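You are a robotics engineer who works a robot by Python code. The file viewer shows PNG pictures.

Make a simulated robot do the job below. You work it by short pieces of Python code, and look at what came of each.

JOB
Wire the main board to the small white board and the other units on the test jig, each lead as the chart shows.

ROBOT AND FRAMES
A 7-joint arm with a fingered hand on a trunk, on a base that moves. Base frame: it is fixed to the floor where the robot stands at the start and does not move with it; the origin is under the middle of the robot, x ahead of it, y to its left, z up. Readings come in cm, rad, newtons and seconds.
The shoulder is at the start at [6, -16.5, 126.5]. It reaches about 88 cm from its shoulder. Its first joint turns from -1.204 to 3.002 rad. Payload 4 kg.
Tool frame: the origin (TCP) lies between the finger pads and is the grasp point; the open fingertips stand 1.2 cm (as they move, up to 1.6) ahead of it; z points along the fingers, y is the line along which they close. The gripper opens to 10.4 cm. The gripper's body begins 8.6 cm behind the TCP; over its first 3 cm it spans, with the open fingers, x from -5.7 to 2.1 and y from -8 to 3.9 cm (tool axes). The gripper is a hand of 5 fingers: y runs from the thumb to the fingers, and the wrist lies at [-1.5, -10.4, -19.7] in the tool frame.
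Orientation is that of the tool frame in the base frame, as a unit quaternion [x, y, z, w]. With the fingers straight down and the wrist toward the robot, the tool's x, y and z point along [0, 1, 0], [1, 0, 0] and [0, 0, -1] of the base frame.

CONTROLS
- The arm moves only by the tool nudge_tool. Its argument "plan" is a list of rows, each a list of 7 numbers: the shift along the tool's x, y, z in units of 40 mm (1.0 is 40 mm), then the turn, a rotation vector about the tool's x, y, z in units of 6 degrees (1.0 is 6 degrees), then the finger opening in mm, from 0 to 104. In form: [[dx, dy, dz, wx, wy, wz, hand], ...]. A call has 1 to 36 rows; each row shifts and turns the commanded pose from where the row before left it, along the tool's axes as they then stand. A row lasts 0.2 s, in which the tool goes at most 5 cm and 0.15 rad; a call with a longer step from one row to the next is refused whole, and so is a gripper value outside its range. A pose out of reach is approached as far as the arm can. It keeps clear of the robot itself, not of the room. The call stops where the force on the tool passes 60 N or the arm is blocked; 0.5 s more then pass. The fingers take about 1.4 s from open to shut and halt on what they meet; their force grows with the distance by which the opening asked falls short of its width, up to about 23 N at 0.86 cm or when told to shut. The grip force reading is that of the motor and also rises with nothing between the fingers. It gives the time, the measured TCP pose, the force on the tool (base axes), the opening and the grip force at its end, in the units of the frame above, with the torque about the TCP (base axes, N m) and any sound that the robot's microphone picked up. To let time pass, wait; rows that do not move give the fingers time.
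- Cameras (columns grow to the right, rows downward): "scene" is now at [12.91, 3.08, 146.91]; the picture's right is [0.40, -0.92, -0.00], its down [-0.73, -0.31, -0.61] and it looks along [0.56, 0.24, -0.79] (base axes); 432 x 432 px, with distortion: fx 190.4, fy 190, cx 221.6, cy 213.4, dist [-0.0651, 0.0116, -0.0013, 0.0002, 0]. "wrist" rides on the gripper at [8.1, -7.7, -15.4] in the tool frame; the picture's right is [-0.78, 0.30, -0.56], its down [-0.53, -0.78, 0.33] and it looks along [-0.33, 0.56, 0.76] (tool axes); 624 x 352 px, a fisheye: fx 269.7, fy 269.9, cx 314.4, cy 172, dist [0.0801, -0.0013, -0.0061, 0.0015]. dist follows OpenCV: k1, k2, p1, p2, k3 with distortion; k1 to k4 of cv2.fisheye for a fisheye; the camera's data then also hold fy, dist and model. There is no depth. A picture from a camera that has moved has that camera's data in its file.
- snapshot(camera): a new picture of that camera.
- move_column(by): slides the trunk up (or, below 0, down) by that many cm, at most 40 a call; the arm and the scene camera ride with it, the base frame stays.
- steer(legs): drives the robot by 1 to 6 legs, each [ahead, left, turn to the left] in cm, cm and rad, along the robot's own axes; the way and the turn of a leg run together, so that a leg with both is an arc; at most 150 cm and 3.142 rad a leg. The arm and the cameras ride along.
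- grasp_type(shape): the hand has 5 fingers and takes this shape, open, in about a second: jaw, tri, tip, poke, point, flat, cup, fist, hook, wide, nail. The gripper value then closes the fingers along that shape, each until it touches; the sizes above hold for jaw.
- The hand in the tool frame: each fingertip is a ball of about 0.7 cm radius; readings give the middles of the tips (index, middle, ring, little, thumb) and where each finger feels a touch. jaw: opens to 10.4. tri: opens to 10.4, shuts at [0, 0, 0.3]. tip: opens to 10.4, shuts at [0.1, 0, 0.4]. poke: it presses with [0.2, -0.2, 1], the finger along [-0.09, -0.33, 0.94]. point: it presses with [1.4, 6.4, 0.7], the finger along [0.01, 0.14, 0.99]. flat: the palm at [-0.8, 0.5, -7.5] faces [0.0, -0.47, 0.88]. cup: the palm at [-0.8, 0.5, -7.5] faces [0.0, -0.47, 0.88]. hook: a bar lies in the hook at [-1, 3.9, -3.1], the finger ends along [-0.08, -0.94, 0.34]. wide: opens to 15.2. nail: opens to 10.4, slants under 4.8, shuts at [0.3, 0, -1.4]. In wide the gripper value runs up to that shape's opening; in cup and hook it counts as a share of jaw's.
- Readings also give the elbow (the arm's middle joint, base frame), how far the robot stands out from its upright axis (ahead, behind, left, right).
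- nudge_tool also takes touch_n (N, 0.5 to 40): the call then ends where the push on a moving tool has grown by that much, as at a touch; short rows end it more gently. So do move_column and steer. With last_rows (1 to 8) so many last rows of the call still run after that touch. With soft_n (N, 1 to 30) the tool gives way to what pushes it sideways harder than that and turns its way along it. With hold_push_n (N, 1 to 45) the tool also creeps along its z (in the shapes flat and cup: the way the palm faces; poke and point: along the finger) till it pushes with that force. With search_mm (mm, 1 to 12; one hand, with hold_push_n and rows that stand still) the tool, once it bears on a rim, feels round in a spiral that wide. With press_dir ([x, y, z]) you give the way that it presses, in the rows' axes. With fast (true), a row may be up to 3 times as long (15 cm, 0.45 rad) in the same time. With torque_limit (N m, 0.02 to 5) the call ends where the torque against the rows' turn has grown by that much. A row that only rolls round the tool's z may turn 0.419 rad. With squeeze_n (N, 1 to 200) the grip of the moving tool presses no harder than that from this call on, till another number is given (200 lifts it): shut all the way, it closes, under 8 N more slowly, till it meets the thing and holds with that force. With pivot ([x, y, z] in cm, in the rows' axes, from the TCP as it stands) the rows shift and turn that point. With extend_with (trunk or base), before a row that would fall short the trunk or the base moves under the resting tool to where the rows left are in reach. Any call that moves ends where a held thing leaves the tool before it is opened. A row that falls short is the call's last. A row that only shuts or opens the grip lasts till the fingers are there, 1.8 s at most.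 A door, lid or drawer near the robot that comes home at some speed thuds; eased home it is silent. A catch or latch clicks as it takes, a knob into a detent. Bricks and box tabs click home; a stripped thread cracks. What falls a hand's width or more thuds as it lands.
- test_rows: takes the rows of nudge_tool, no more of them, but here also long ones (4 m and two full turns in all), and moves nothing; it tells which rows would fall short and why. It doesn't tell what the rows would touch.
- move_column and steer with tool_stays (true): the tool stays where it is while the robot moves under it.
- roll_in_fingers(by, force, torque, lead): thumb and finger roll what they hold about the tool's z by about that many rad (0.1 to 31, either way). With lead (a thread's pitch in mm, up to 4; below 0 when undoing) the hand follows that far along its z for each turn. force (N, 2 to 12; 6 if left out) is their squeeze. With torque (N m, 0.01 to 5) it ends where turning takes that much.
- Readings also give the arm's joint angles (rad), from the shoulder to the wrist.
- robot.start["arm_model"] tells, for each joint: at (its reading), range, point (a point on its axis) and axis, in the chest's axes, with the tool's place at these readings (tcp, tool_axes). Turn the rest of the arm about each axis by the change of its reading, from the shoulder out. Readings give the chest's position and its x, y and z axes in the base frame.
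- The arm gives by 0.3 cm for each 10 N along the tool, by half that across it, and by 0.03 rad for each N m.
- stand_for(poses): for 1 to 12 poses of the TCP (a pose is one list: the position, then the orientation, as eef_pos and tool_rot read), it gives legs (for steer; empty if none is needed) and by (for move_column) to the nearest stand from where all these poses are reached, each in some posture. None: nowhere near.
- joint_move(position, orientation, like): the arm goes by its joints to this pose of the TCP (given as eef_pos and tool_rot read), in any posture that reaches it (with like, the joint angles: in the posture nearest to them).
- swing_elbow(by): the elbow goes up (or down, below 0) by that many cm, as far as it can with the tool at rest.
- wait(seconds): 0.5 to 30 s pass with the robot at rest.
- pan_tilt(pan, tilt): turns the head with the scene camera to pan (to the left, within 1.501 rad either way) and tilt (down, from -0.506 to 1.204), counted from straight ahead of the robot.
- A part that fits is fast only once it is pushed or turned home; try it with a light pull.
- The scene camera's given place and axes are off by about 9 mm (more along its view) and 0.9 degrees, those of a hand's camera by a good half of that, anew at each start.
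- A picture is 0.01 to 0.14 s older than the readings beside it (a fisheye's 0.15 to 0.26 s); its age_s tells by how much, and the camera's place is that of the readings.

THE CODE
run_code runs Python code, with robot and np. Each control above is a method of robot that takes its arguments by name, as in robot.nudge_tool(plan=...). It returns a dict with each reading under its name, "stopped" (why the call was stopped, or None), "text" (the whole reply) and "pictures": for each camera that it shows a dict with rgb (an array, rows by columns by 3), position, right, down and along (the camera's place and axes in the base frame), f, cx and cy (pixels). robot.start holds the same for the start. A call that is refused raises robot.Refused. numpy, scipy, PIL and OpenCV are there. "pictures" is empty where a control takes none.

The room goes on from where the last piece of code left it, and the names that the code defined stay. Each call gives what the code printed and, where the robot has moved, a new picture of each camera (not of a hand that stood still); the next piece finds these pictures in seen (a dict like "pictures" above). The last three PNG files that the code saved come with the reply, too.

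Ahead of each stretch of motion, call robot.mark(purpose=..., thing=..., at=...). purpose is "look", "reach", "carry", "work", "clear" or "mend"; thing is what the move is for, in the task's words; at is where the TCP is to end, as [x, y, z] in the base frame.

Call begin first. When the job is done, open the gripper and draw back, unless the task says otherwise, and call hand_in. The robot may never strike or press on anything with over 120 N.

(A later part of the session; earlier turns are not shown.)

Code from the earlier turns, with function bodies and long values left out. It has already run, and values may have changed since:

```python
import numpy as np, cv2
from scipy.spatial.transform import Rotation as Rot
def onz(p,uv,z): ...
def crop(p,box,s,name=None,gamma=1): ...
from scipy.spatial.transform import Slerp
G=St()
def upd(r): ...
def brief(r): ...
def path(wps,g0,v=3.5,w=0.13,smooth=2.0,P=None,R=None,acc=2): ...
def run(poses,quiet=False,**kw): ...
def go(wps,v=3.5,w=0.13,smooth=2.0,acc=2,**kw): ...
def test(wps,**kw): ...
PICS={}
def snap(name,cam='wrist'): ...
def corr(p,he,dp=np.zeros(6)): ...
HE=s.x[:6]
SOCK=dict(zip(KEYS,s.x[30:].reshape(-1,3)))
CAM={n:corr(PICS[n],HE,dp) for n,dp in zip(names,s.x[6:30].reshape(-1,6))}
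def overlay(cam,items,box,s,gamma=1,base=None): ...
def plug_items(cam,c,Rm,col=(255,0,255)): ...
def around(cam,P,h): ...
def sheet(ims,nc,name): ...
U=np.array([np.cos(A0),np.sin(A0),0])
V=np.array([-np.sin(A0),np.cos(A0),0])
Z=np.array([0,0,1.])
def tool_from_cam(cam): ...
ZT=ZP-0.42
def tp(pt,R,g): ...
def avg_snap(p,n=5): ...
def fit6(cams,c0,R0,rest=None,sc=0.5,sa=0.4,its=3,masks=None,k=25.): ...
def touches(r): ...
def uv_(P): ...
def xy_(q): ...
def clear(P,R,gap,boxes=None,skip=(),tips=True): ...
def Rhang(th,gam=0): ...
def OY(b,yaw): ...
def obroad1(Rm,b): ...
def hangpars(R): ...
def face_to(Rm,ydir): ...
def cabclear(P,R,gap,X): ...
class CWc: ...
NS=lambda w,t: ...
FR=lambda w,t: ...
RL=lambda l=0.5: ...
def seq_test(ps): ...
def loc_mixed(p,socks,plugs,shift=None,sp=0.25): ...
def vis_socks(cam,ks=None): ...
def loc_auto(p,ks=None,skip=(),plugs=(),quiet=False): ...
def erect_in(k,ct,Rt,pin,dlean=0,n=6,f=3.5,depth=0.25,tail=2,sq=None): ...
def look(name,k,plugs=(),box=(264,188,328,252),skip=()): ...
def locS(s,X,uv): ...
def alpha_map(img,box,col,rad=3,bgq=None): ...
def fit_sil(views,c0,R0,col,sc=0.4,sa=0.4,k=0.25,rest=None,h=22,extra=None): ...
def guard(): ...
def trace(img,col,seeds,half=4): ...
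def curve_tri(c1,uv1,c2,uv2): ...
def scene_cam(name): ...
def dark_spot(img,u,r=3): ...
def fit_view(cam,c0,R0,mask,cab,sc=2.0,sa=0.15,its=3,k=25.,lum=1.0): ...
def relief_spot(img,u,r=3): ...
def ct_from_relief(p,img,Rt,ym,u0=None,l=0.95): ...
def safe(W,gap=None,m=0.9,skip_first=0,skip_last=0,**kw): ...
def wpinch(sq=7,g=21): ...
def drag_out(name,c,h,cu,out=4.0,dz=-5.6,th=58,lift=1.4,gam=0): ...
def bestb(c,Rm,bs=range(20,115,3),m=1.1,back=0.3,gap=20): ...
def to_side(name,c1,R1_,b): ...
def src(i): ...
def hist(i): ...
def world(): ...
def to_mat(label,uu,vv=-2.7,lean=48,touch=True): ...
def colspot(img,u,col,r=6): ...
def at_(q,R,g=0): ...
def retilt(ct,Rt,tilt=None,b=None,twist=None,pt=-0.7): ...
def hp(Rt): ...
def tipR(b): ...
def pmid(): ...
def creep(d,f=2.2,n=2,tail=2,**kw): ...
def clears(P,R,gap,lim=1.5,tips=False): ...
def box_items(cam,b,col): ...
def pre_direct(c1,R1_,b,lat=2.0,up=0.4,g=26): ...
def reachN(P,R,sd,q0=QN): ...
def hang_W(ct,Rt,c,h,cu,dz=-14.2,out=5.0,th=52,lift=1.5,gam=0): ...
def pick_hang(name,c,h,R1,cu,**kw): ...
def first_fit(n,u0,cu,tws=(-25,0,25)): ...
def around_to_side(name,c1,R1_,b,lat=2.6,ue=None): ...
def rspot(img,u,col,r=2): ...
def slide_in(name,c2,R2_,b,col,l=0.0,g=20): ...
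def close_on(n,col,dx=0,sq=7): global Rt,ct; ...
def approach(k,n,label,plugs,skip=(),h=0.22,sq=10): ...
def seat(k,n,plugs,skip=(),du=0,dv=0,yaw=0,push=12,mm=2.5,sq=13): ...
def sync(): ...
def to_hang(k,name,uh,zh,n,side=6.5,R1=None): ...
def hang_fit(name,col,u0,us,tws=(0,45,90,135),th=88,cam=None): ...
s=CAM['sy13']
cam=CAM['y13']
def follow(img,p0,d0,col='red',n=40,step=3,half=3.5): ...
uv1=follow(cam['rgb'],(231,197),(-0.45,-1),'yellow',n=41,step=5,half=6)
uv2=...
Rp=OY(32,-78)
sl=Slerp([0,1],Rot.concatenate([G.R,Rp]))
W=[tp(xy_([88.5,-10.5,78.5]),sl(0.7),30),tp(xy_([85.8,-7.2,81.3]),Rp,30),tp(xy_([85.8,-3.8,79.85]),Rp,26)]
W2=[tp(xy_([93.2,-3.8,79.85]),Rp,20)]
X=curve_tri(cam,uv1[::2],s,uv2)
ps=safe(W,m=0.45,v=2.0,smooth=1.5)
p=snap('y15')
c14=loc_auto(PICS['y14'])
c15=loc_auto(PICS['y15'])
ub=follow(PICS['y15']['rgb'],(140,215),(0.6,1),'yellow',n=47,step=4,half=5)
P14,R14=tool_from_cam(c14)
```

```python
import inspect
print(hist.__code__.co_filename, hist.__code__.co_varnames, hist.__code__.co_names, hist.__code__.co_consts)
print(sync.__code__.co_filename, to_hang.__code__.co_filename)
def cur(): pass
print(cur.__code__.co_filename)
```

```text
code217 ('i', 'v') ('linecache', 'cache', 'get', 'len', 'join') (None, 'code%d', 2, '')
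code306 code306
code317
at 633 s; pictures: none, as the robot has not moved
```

```python
import linecache
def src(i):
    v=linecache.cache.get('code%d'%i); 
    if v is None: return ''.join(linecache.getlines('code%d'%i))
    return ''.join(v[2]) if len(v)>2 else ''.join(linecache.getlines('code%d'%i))
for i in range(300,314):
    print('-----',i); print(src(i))
```

```text
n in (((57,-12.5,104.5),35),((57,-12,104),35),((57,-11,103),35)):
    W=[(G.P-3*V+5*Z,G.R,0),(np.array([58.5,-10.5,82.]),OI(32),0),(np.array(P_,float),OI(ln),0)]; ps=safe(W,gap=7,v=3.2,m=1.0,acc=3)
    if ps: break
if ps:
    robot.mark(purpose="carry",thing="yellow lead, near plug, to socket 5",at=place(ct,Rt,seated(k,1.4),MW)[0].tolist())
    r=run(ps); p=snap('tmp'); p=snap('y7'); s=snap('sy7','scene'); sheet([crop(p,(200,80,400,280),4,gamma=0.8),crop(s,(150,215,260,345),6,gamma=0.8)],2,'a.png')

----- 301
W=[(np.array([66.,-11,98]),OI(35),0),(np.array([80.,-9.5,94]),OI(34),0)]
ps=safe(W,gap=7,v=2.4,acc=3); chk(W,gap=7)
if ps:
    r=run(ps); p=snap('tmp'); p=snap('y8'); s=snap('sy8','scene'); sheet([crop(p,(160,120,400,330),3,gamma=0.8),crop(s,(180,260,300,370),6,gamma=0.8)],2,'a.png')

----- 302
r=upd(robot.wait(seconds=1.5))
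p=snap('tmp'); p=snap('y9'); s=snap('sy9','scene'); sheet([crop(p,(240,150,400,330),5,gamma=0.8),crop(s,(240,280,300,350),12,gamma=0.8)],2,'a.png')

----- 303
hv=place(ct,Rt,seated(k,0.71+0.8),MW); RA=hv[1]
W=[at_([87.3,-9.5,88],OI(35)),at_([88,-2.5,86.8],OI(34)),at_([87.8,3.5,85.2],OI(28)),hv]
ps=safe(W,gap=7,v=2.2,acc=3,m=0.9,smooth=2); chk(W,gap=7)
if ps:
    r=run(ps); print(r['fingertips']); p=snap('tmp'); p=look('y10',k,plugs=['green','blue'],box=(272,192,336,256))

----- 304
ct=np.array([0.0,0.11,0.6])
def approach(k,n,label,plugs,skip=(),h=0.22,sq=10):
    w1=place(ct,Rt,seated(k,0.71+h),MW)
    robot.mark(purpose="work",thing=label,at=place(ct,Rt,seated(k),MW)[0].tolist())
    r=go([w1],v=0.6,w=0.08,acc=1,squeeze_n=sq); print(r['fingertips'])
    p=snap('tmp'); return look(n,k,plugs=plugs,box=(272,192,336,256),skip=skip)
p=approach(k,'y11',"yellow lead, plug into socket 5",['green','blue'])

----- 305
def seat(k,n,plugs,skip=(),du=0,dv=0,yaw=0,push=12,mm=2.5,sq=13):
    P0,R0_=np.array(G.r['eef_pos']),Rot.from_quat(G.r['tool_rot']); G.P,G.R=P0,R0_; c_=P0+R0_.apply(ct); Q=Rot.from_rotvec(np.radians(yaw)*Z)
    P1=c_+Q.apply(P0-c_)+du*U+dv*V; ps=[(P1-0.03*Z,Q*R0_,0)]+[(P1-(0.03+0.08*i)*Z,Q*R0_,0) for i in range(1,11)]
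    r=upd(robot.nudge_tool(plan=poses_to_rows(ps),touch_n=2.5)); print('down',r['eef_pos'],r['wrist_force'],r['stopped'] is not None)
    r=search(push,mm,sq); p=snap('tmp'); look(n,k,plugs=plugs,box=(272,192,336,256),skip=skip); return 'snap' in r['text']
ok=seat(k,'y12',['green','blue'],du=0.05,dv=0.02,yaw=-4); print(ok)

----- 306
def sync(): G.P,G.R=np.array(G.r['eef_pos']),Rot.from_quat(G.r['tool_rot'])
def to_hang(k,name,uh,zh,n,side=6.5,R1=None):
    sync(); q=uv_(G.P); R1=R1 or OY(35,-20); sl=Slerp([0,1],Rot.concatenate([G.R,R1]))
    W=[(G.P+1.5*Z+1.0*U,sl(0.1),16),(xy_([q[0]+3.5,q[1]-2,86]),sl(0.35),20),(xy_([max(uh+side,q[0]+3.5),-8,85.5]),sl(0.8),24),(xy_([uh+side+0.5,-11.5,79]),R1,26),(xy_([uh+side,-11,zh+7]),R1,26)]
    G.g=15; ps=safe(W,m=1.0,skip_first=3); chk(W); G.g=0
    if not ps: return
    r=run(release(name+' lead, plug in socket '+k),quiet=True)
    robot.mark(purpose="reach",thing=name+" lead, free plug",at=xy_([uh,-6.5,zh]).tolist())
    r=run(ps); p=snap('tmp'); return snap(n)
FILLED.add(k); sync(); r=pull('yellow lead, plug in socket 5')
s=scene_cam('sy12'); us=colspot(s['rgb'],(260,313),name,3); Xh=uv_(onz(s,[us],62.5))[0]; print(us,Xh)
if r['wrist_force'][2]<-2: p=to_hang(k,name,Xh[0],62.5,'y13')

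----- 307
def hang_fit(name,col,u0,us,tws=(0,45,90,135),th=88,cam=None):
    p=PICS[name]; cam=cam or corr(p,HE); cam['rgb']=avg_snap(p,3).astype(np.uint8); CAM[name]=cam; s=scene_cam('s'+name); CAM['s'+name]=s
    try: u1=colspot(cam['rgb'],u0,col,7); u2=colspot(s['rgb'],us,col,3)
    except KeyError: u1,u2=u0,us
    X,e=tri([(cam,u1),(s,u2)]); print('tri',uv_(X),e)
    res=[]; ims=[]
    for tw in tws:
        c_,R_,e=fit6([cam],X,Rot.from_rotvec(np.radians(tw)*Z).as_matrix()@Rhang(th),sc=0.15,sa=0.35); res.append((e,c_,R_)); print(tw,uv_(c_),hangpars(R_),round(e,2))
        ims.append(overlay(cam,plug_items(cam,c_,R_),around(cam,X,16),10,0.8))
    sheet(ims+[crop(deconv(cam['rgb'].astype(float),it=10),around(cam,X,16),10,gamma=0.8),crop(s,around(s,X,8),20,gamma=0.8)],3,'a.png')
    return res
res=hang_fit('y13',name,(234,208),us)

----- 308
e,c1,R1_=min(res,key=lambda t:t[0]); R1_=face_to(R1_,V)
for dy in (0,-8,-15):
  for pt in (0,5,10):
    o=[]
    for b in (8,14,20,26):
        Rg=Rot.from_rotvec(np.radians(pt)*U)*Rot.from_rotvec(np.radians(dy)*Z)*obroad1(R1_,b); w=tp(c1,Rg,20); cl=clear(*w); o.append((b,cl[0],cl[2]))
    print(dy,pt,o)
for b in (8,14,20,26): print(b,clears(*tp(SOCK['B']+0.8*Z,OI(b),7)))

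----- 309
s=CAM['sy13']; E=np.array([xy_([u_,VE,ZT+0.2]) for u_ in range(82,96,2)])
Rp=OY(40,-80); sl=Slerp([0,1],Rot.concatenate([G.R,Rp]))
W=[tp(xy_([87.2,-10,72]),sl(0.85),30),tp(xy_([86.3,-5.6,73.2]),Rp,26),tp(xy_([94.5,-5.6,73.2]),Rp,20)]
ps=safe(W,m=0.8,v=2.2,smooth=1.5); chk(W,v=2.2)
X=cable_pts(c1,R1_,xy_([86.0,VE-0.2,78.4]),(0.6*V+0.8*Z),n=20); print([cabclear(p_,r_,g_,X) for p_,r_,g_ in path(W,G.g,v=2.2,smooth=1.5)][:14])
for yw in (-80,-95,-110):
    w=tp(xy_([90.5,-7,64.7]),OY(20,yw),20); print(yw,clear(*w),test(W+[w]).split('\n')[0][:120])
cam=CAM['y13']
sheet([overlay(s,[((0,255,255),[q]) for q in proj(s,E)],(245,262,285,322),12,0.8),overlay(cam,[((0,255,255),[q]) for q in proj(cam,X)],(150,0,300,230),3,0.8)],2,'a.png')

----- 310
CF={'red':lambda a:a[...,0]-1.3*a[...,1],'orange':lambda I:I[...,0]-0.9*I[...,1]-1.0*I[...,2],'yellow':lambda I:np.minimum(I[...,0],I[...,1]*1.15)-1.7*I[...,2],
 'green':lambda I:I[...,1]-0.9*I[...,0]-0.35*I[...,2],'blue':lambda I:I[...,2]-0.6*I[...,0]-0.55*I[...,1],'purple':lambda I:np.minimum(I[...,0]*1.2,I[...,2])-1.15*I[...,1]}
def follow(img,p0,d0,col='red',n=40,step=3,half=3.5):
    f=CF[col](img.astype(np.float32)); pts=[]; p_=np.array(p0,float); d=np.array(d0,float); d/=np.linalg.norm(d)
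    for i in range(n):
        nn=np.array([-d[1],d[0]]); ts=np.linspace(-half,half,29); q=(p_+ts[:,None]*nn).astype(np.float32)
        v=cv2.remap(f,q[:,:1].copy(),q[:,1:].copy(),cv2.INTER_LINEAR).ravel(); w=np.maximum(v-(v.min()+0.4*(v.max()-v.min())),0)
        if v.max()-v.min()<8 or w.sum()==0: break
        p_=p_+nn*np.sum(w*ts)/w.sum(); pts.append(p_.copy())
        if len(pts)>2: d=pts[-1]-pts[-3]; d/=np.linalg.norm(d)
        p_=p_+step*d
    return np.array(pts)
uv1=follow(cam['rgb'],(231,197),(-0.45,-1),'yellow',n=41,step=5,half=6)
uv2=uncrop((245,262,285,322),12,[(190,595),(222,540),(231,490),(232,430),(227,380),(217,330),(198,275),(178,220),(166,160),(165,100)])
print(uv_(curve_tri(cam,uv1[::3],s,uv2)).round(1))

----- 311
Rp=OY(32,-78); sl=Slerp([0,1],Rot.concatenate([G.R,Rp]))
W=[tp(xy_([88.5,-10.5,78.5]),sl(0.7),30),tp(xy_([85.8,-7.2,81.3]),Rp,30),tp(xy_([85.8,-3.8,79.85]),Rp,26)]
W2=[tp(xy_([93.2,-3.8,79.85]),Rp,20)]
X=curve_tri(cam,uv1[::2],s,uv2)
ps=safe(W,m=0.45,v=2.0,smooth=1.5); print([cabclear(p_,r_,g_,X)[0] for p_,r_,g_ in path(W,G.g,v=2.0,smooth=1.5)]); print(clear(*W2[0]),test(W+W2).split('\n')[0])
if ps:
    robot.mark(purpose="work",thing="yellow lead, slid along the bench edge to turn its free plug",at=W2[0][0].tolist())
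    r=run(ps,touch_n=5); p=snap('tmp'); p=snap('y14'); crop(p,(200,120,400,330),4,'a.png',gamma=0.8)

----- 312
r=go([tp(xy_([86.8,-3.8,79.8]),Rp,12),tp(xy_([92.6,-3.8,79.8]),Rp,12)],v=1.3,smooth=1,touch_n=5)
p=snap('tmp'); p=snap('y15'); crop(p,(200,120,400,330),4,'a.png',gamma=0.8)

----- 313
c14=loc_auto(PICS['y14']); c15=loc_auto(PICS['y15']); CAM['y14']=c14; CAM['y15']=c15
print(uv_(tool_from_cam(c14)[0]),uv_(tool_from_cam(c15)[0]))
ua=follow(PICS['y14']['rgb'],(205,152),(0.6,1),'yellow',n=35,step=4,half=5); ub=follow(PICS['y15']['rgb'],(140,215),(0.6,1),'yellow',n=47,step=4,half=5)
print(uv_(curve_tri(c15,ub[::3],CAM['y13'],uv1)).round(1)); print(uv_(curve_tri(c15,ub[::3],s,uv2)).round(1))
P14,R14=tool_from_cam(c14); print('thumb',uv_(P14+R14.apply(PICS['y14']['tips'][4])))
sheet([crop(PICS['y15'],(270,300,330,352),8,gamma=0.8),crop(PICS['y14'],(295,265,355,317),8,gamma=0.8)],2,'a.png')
at 633 s; pictures: none, as the robot has not moved
```

```python
p=snap('y16'); s=snap('sy16','scene')
from PIL import Image
Image.fromarray(cv2.resize(p['rgb'],None,fx=2,fy=2,interpolation=cv2.INTER_CUBIC)).save('a.png')
Image.fromarray(cv2.resize(s['rgb'],None,fx=3,fy=3,interpolation=cv2.INTER_CUBIC)).save('b.png')
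print(G.r['text']); print(uv_(G.P), U,V)
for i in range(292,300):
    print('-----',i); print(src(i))
```

```text
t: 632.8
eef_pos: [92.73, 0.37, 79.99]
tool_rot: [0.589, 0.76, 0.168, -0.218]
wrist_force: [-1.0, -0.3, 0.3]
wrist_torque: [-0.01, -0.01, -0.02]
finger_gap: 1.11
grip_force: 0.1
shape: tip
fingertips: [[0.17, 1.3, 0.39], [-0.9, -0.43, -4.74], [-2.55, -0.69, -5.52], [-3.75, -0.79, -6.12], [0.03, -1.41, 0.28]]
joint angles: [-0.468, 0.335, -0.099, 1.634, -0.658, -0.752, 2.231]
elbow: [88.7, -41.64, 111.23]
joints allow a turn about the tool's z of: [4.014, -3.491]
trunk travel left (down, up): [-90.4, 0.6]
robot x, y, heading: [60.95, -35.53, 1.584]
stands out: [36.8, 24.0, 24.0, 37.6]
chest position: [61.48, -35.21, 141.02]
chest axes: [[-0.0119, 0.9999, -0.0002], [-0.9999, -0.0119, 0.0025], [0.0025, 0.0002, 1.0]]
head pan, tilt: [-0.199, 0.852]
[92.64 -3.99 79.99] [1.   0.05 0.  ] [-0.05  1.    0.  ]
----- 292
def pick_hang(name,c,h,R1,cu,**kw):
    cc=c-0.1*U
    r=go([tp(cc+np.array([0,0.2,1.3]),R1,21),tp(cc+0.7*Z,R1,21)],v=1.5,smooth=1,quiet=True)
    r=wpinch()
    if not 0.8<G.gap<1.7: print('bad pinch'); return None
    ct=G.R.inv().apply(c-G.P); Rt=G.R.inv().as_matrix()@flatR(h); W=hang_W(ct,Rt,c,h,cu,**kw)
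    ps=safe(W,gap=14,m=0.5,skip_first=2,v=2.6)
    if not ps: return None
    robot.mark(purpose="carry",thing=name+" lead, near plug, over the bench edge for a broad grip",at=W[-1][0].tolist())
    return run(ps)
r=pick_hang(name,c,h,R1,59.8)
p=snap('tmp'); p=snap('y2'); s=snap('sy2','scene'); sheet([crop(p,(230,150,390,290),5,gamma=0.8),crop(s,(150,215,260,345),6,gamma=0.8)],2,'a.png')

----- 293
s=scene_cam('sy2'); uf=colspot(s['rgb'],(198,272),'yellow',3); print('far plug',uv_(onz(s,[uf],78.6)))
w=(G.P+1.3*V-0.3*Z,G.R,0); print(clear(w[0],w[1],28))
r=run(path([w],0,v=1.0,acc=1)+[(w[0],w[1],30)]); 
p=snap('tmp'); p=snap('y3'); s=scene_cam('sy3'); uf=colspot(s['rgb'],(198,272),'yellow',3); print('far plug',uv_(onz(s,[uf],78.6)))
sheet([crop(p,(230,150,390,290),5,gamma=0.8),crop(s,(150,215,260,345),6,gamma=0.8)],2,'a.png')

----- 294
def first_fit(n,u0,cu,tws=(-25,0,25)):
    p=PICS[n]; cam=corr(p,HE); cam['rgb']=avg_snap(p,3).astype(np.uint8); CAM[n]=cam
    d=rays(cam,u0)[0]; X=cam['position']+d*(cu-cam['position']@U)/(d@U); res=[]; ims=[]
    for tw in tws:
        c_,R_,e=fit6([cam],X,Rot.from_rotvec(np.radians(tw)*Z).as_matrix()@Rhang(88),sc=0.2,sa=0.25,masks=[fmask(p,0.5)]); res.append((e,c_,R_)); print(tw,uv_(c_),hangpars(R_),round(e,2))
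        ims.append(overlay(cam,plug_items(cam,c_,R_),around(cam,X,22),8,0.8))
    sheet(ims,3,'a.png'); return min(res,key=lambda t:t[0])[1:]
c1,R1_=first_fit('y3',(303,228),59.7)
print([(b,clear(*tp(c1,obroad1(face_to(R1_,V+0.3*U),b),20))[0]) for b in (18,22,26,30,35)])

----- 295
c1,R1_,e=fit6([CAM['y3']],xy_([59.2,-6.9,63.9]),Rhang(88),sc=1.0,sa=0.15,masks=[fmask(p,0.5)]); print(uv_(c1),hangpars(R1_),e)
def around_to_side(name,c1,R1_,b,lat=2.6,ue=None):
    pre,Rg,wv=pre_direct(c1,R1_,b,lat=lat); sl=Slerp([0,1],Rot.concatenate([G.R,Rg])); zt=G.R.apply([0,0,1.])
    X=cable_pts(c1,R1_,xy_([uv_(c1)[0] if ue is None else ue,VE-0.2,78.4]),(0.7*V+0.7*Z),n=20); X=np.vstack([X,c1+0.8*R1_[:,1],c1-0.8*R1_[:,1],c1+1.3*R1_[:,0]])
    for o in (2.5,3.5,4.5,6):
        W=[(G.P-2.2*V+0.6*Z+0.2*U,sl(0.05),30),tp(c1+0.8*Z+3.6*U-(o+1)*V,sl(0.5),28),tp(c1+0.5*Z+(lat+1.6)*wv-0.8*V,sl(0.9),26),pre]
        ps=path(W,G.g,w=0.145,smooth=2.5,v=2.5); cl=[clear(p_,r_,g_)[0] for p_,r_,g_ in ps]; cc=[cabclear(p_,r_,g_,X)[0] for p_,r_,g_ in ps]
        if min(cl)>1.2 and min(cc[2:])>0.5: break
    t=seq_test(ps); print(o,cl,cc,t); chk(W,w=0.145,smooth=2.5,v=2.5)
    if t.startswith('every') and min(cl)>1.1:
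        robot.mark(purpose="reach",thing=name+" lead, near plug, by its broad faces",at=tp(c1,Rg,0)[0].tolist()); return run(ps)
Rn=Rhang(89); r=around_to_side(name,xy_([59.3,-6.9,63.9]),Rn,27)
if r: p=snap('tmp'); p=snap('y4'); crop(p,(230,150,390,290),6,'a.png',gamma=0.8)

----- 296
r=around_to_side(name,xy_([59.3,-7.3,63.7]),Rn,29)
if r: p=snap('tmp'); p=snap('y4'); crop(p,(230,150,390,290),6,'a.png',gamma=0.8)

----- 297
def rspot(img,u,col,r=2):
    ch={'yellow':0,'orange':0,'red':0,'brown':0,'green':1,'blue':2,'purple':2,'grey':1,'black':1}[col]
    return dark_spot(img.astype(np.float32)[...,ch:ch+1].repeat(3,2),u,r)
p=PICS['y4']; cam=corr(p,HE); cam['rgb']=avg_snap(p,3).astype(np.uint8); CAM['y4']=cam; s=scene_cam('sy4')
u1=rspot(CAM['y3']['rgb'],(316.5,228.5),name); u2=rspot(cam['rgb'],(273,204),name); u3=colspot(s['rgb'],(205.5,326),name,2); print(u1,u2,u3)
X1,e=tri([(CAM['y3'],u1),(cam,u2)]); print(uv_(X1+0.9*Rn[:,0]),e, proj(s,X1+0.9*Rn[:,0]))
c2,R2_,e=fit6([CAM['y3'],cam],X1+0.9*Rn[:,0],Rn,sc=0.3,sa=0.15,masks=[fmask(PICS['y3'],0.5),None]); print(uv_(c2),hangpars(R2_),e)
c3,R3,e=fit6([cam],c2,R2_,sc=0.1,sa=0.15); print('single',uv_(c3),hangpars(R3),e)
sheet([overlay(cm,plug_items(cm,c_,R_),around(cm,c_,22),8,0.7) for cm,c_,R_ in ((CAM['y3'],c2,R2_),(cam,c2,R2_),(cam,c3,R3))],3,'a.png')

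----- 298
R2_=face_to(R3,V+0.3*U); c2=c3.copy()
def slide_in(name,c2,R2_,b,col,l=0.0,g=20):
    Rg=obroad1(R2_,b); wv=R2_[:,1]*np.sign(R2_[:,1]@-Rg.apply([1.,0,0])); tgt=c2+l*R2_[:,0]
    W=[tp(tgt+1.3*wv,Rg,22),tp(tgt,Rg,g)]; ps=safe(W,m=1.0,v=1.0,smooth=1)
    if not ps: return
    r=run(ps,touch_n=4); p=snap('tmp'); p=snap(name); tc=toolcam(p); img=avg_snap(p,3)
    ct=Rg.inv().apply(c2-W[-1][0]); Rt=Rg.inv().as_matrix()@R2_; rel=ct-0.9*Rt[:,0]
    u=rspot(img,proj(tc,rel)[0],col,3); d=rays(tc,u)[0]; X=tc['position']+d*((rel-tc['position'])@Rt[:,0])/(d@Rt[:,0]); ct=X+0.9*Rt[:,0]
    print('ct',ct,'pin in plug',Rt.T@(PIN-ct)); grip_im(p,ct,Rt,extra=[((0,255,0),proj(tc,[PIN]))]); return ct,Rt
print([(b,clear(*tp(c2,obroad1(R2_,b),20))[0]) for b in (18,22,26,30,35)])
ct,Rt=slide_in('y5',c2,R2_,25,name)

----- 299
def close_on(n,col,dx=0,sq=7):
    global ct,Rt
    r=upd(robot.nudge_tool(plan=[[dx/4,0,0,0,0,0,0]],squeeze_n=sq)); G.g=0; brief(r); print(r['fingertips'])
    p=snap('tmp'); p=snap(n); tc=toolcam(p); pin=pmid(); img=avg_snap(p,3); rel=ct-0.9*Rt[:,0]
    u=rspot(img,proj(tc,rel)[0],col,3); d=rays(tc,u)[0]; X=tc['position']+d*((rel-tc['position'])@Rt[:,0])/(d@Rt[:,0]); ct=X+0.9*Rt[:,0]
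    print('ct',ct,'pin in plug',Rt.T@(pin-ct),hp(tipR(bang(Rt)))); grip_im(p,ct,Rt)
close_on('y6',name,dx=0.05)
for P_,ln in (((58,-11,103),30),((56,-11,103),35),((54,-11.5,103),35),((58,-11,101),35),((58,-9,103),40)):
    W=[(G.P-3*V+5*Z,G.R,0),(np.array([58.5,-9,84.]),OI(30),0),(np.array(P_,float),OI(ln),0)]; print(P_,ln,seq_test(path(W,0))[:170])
at 633 s; pictures: a.png, b.png
```

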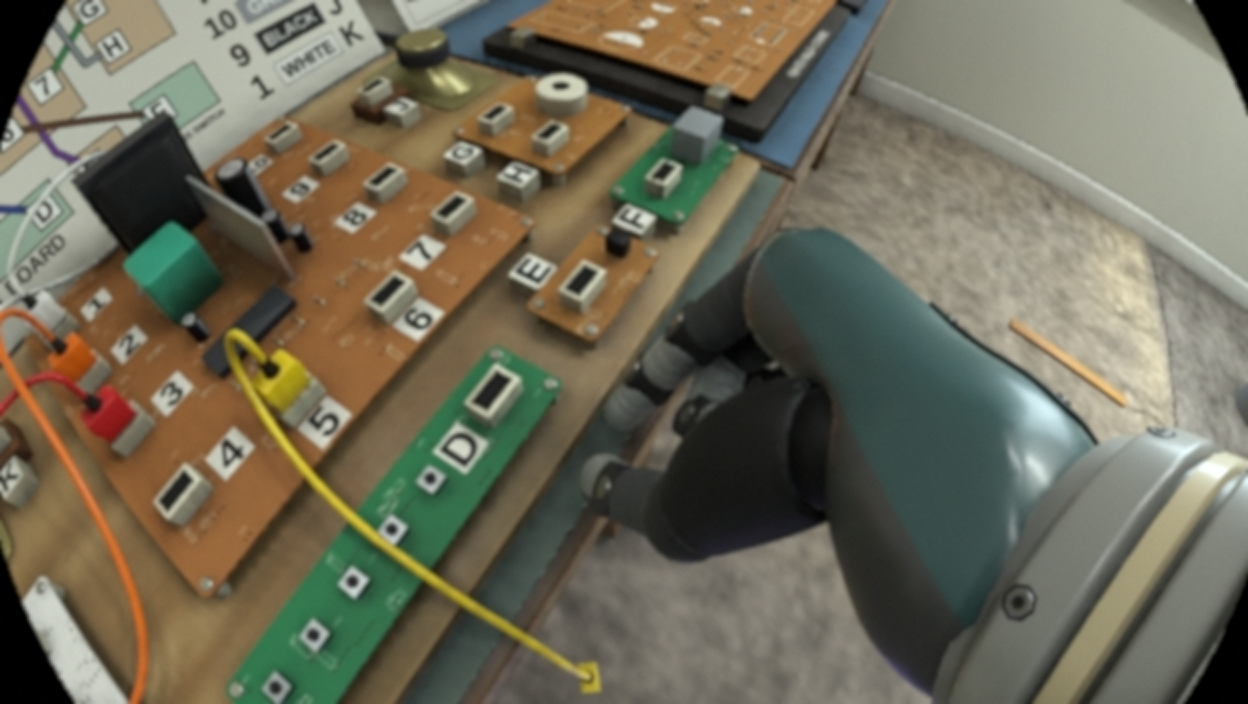

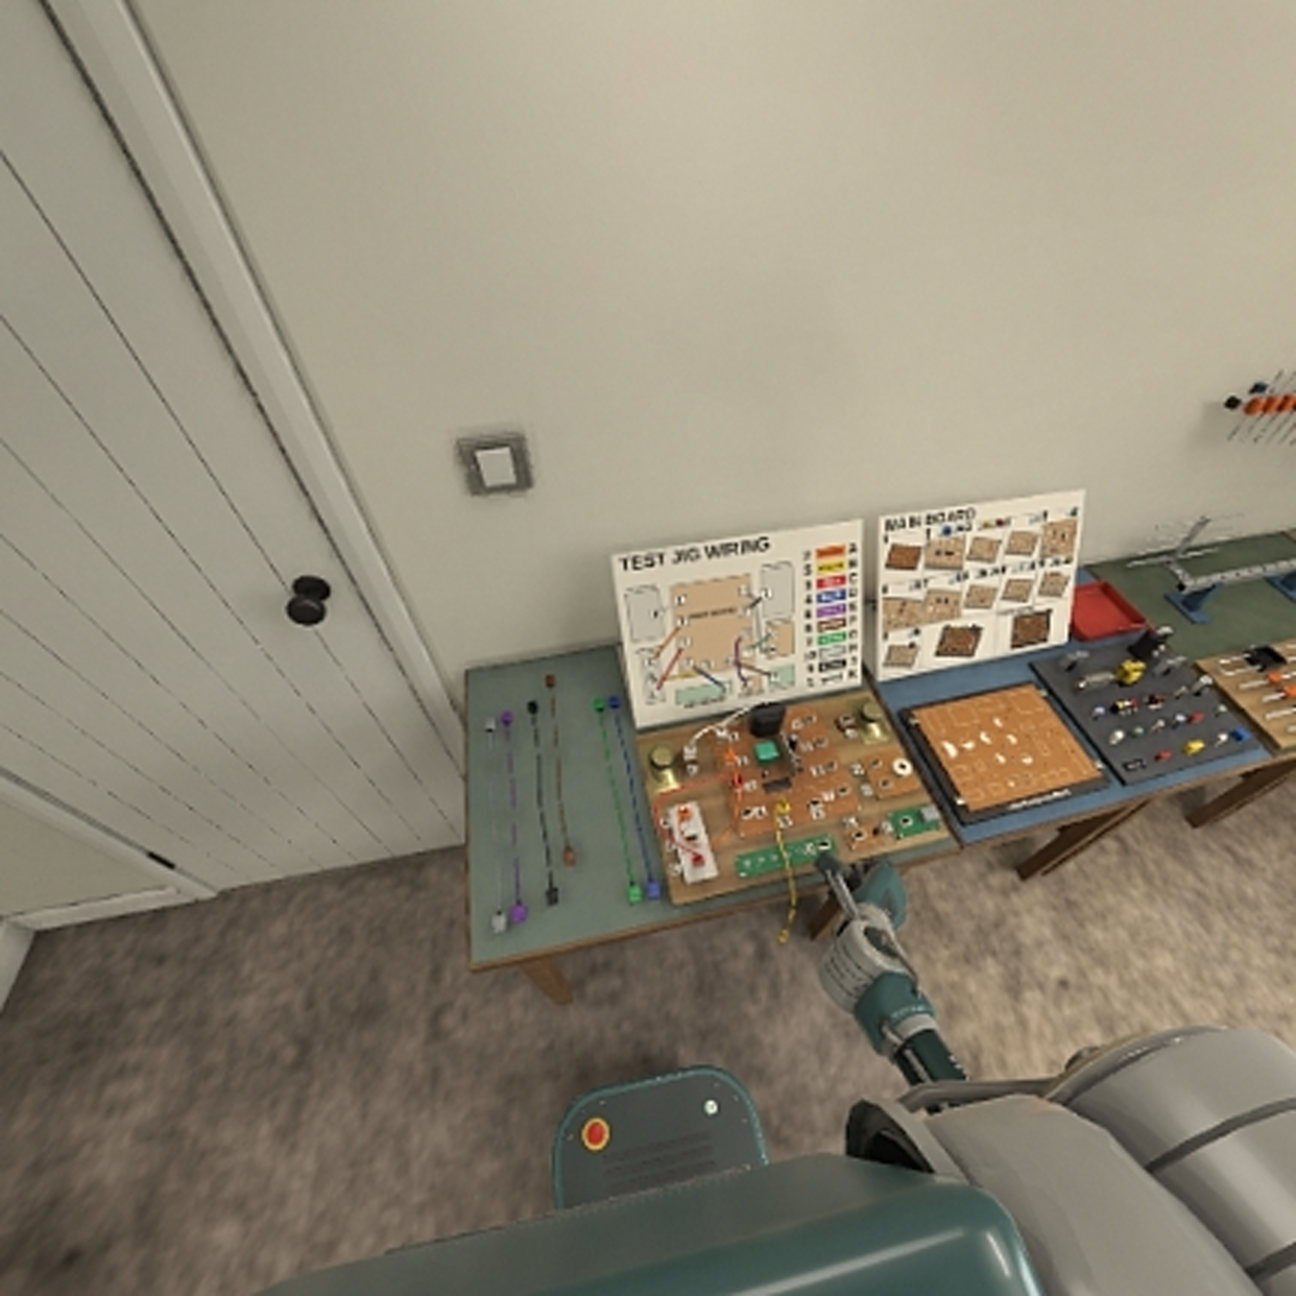

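```python
def RH(ty,th=88): return Rot.from_rotvec(np.radians(ty)*Z).as_matrix()@Rhang(th)
print(hangpars(RH(-30)))
for uu,vv,dz in ((79,-6.6,11.5),(77,-6.4,10),(75,-6.2,8.6),(92.5,-6.8,13)):
    print(uu,dz)
    for ty in (-10,-20,-30,-45,-60,-75,-90):
        print('  ',ty,[(b,clear(*tp(xy_([uu,vv,ZT-dz]),obroad1(face_to(RH(ty),V+0.5*U),b),20))[0]) for b in (14,20,26,32)])
print(SOCK['5'],uv_(SOCK['5']))
for b_ in world(): print(b_[0] if isinstance(b_[0],str) else b_[-1],end=', ')
```

```text
droop 88 gam 30 t-yaw -30 t_z 0.03
79 11.5
   -10 [(14, -1.35), (20, -1.15), (26, -0.87), (32, -0.52)]
   -20 [(14, -1.03), (20, -0.7), (26, -0.34), (32, 0.07)]
   -30 [(14, -0.66), (20, -0.2), (26, 0.19), (32, 0.65)]
   -45 [(14, -0.14), (20, 0.35), (26, 0.92), (32, 1.53)]
   -60 [(14, 0.47), (20, 1.15), (26, 1.85), (32, 2.57)]
   -75 [(14, 1.25), (20, 2.02), (26, 2.81), (32, 3.56)]
   -90 [(14, 1.8), (20, 2.88), (26, 3.69), (32, 4.42)]
77 10
   -10 [(14, -1.85), (20, -1.74), (26, -1.54), (32, -1.26)]
   -20 [(14, -1.7), (20, -1.43), (26, -1.15), (32, -0.89)]
   -30 [(14, -1.36), (20, -1.05), (26, -0.65), (32, -0.22)]
   -45 [(14, -0.77), (20, -0.25), (26, 0.27), (32, 0.81)]
   -60 [(14, 0.01), (20, 0.64), (26, 1.22), (32, 1.82)]
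   -75 [(14, 0.87), (20, 1.52), (26, 2.17), (32, 2.78)]
   -90 [(14, 1.73), (20, 2.4), (26, 3.03), (32, 3.57)]
75 8.6
   -10 [(14, -2.22), (20, -2.09), (26, -1.96), (32, -1.83)]
   -20 [(14, -1.97), (20, -1.79), (26, -1.56), (32, -1.34)]
   -30 [(14, -1.69), (20, -1.35), (26, -1.1), (32, -0.78)]
   -45 [(14, -1.11), (20, -0.68), (26, -0.26), (32, 0.16)]
   -60 [(14, -0.33), (20, 0.16), (26, 0.63), (32, 1.11)]
   -75 [(14, 0.52), (20, 1.04), (26, 1.56), (32, 2.05)]
   -90 [(14, 1.39), (20, 1.92), (26, 2.45), (32, 2.92)]
92.5 13
   -10 [(14, -0.03), (20, 0.19), (26, 0.49), (32, 0.88)]
   -20 [(14, 0.09), (20, 0.4), (26, 0.79), (32, 1.24)]
   -30 [(14, 0.3), (20, 0.72), (26, 1.21), (32, 1.76)]
   -45 [(14, 0.74), (20, 1.34), (26, 1.99), (32, 2.66)]
   -60 [(14, 1.31), (20, 2.05), (26, 2.81), (32, 3.49)]
   -75 [(14, 1.82), (20, 2.76), (26, 3.61), (32, 4.38)]
   -90 [(14, 0.5), (20, 1.95), (26, 3.48), (32, 4.5)]
[87.14 10.62 81.16] [87.54  6.52 81.16]
slab, leg1, plate, whiteb, main, keyb, keys, recv, recv2, mains, switch, tube, cyl, spk1, spk2, cube, sink, cap, neigh, chart, chart, chart, chart, chart, chart, chart, chart, chart, chart, chart, chart, chart, leg2, fly, fly, fly, S1, S2, S3, S4, S5, S6, S7, S8, S9, S10, SA, SB, SC, SD, SE, SF, SG, SH, SJ, SK, Pblack, Pbrown, Ppurple, Pblue, Pgreen, Pgrey,
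at 633 s; pictures: none, as the robot has not moved
```

```python
Rp=OY(32,-83)
W=[tp(xy_([90.0,-5.0,81.8]),Rp,18),tp(xy_([85.8,-4.7,81.5]),Rp,22),tp(xy_([85.7,-3.3,79.1]),Rp,20)]
ps=safe(W,m=0.15,v=1.6,smooth=1.0)
print(clears(*W[-1],tips=True) )
if ps:
    robot.mark(purpose="mend",thing="yellow lead, slid along the bench edge to turn its free plug",at=W[-1][0].tolist())
    r=run(ps,touch_n=3); print(touches(r)); p=snap('tmp'); p=snap('y17'); crop(p,(230,150,400,330),5,'a.png',gamma=0.8)
```

```text
rows 9 clear [0.81, 1.52, 2.42, 2.66, 2.51, 2.27, 1.26, 0.31, 0.1] every row is in reach NOT RUN
{'slab': (0.11, [0.0, -1.8, 0.4]), 'plate': (0.1, [0.0, 1.8, 0.4]), 'keyb': (0.7, [0.0, 1.8, 0.4])}
at 633 s; pictures: scene, wrist
```

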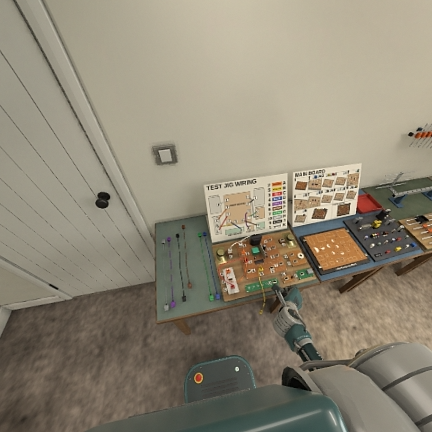

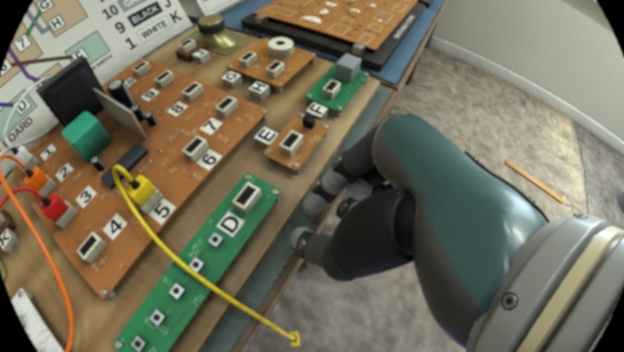

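```python
W=[tp(xy_([90.0,-5.0,81.8]),Rp,18),tp(xy_([85.8,-4.7,81.5]),Rp,22),tp(xy_([85.7,-3.35,79.15]),Rp,20)]
ps=safe(W,m=0.1,v=1.6,smooth=1.0)
if ps:
    robot.mark(purpose="mend",thing="yellow lead, slid along the bench edge to turn its free plug",at=W[-1][0].tolist())
    r=run(ps,touch_n=3); print(touches(r)); p=snap('tmp'); p=snap('y17'); crop(p,(230,150,400,330),5,'a.png',gamma=0.8)
    c17=loc_auto(p); P17,R17=tool_from_cam(c17); print([uv_(P17+R17.apply(p['tips'][i])) for i in (0,4)])
```

```text
rows 9 clear [0.8, 1.52, 2.41, 2.66, 2.51, 2.29, 1.32, 0.37, 0.15] every row is in reach OK
t 637.3 | eef_pos [85.73, 0.41, 79.4] | tool_rot [0.618, 0.735, 0.179, -0.213] | wrist_force [0.4, 0.0, -0.8] | wrist_torque [0.01, -0.02, -0.01] | finger_gap 2.04 | grip_force 0.0 | joint angles [-0.428, 0.199, -0.204, 1.63, -0.829, -0.908, 2.334] | elbow [83.94, -40.89, 109.73]
   >> None ["joints allow a turn about the tool's z of: [2.618, -3.665]"]
   err [-0.14 -0.06 -0.08] [0.31 0.06 0.19]
[None, None, None, None, None]
loc d [ 0.1  -0.15 -0.03] {'4': 0.3, '6': 0.2, '7': 0.1, '8': 0.1, 'B': 0.2, 'D': 0.2, 'E': 0.2, 'F': 0.2}
[array([87.47, -3.46, 79.25]), array([84.07, -3.86, 79.33])]
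at 637 s; pictures: scene, wrist, a.png
```

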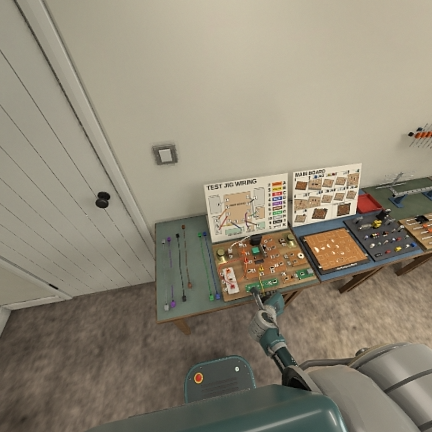

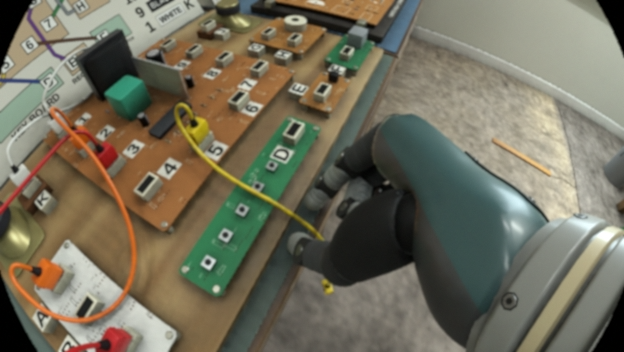

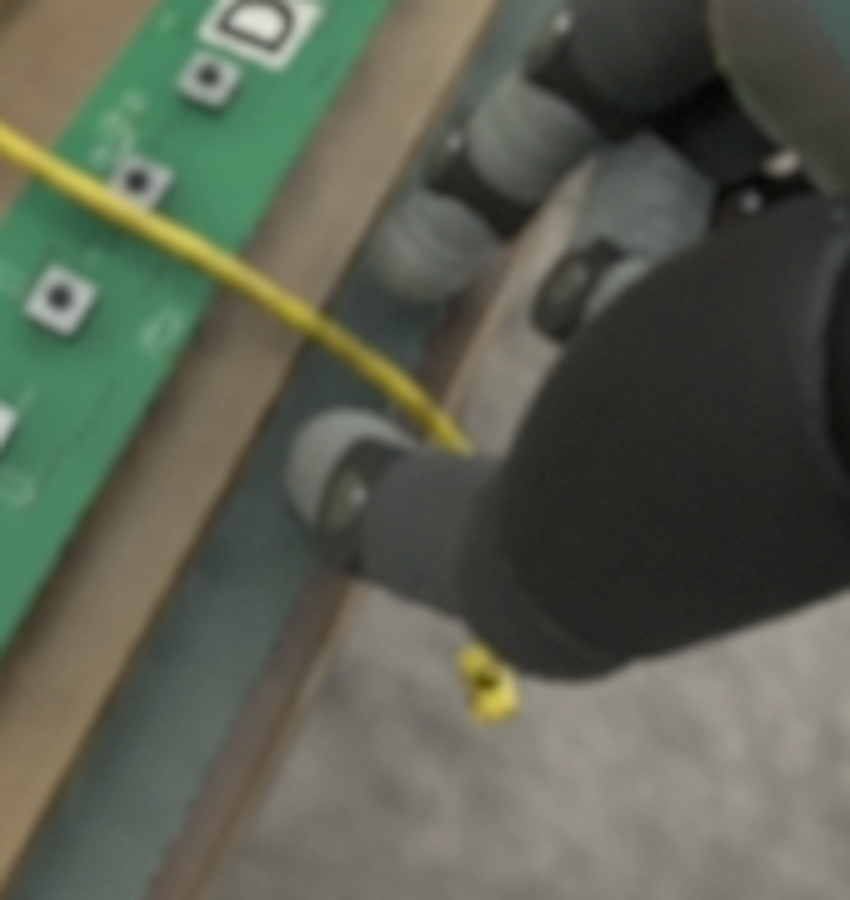

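```python
r=upd(robot.nudge_tool(plan=[[0,0,0,0,0,0,0]],squeeze_n=3)); G.g=0; brief(r); print(touches(r))
p=snap('tmp'); p=snap('y18'); crop(p,(260,180,370,310),7,'a.png',gamma=0.8)
```

```text
t 638.6 | eef_pos [85.74, 0.4, 79.43] | tool_rot [0.618, 0.735, 0.179, -0.213] | wrist_force [-1.1, -0.2, 1.5] | wrist_torque [-0.03, 0.02, 0.02] | finger_gap 0.01 | grip_force 1.1 | joint angles [-0.428, 0.199, -0.204, 1.63, -0.829, -0.909, 2.334] | elbow [83.94, -40.89, 109.73]
   >> None ['mean force: [-0.05, 0.03, -0.09]', "joints allow a turn about the tool's z of: [2.618, -3.665]"]
[None, None, None, None, None]
at 639 s; pictures: scene, wrist, a.png
```

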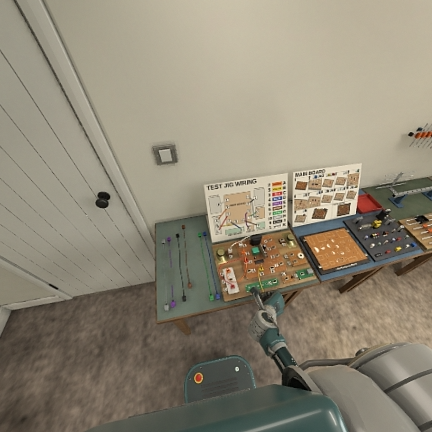

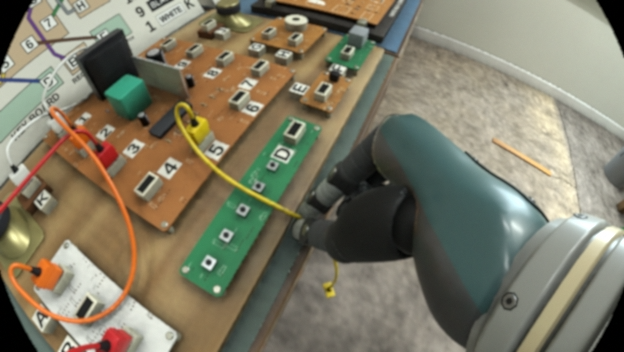

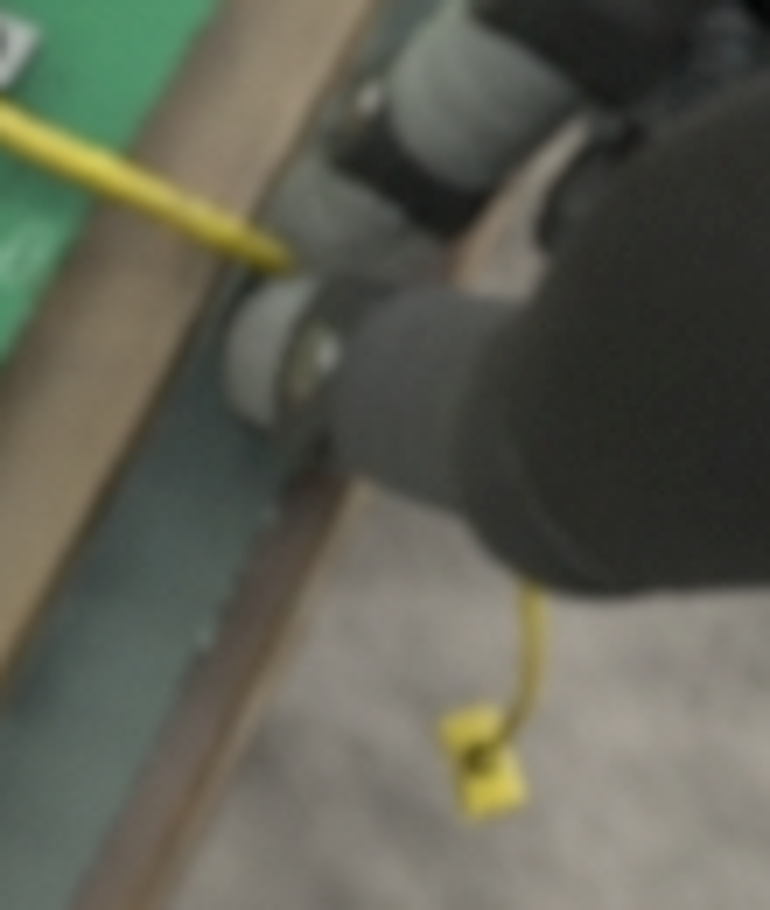

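```python
W=[tp(xy_([87,-3.5,79.5]),Rp,0),tp(xy_([93.4,-3.5,79.4]),OY(32,-72),0)]
ps=safe(W,m=0.1,v=1.3,smooth=1.0,gap=3)
if ps:
    robot.mark(purpose="mend",thing="yellow lead, slid along the bench edge to turn its free plug",at=W[-1][0].tolist())
    r=run(ps,touch_n=4); print(touches(r)); p=snap('tmp'); p=snap('y19'); crop(p,(230,150,400,330),5,'a.png',gamma=0.8)
```

```text
rows 9 clear [0.19, 0.39, 0.42, 0.38, 0.34, 0.31, 0.27, 0.24, 0.23] every row is in reach OK
t 643.6 | eef_pos [93.73, 0.81, 79.82] | tool_rot [0.548, 0.791, 0.153, -0.225] | wrist_force [-1.5, 0.2, -0.2] | wrist_torque [0.02, 0.0, -0.03] | finger_gap 0.01 | grip_force 2.5 | joint angles [-0.466, 0.447, -0.145, 1.614, -0.595, -0.682, 2.231] | elbow [92.09, -41.02, 112.48]
   >> None ["joints allow a turn about the tool's z of: [4.014, -0.524]"]
   err [0.12 0.11 0.09] [-0.49  0.09 -0.05]
[None, None, None, None, None]
at 644 s; pictures: scene, wrist, a.png
```

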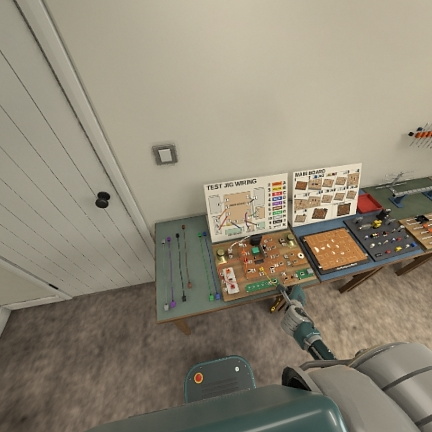

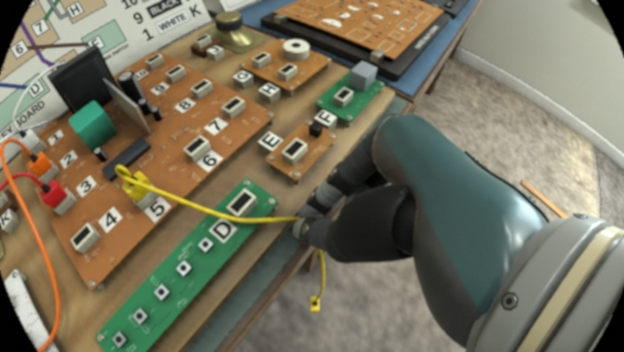

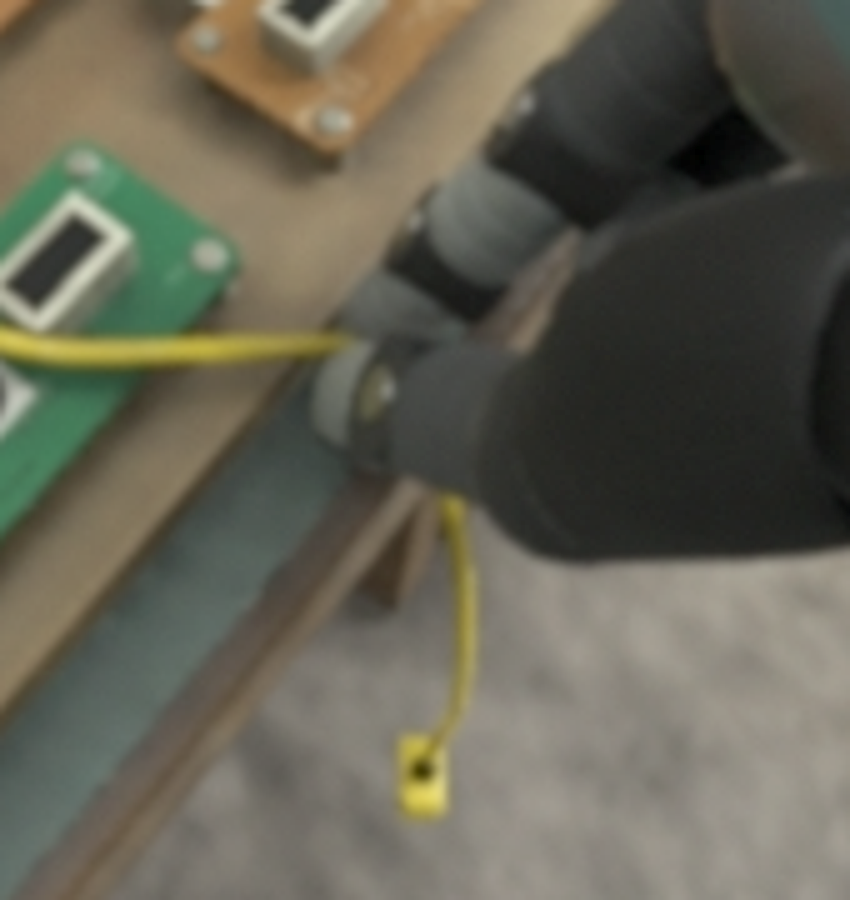

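```python
def topyaw(n,u0,z,col,tws=(0,45,90,135),cam=None):
    p=PICS[n]; cam=cam or corr(p,HE); cam['rgb']=avg_snap(p,3).astype(np.uint8); CAM[n]=cam
    X=onz(cam,[u0],z)[0]; res=[]; ims=[]
    for tw in tws:
        c_,R_,e=fit6([cam],X,RH(tw),sc=0.3,sa=0.3); res.append((e,c_,R_)); print(tw,uv_(c_),hangpars(R_),round(e,2))
        ims.append(overlay(cam,plug_items(cam,c_,R_),around(cam,X,16),8,0.8))
    sheet(ims+[crop(cam,around(cam,X,16),8,gamma=0.8)],5,'a.png'); return res
p=snap('y20'); res=topyaw('y20',(314.5,305),65,'yellow'); s=snap('sy20','scene'); crop(s,(245,255,315,330),10,'b.png',gamma=0.8)
```

```text
0 [91.83 -7.15 65.12] droop 83 gam 49 t-yaw 37 t_z 0.01 4.9
45 [92.03 -6.79 65.29] droop 73 gam 3 t-yaw 51 t_z 0.18 5.46
90 [91.82 -7.08 65.1 ] droop 81 gam 121 t-yaw 36 t_z -0.15 3.37
135 [91.66 -6.77 64.52] droop 81 gam -42 t-yaw -62 t_z 0.04 10.8
at 645 s; pictures: a.png, b.png
```

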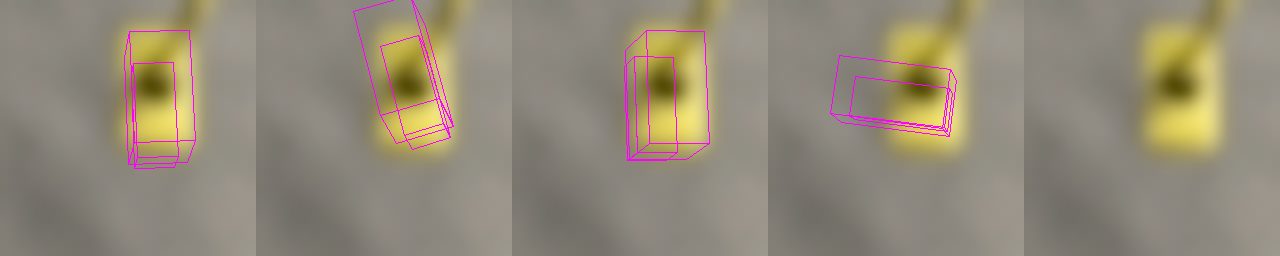

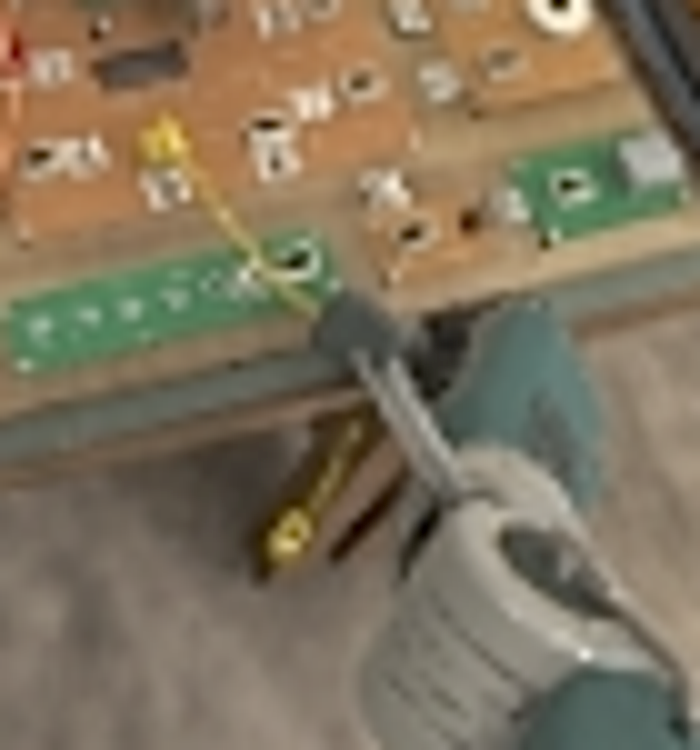

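```python
sync(); Rp=G.R
W=[(G.P,Rp,24),(G.P-2.0*Rp.apply([0,0,1.]),Rp,28),(xy_([96.5,-8.5,82]),OY(28,-70),28)]
ps=[(G.P,Rp,24)]; G.g=24; ps2=safe(W[1:],m=0.15,v=1.8,smooth=1.0); G.g=0
if ps2:
    robot.mark(purpose="clear",thing="yellow lead",at=W[-1][0].tolist())
    r=run(ps+ps2); p=snap('tmp'); p=snap('y21'); crop(p,(180,150,400,352),4,'a.png',gamma=0.8)
```

```text
rows 6 clear [0.23, 1.27, 2.53, 3.17, 3.87, 4.13] every row is in reach OK
t 647.1 | eef_pos [96.89, -4.0, 82.05] | tool_rot [0.538, 0.807, 0.138, -0.202] | wrist_force [0.0, 0.0, 0.2] | wrist_torque [-0.01, 0.01, 0.03] | finger_gap 2.91 | grip_force 0.1 | joint angles [-0.628, 0.56, -0.096, 1.742, -0.525, -0.698, 2.218] | elbow [95.62, -44.44, 116.42]
   >> None ["joints allow a turn about the tool's z of: [2.967, -0.524]"]
   err [ 0.1  -0.04  0.05] [ 0.41 -0.16 -0.15]
at 647 s; pictures: scene, wrist, a.png
```

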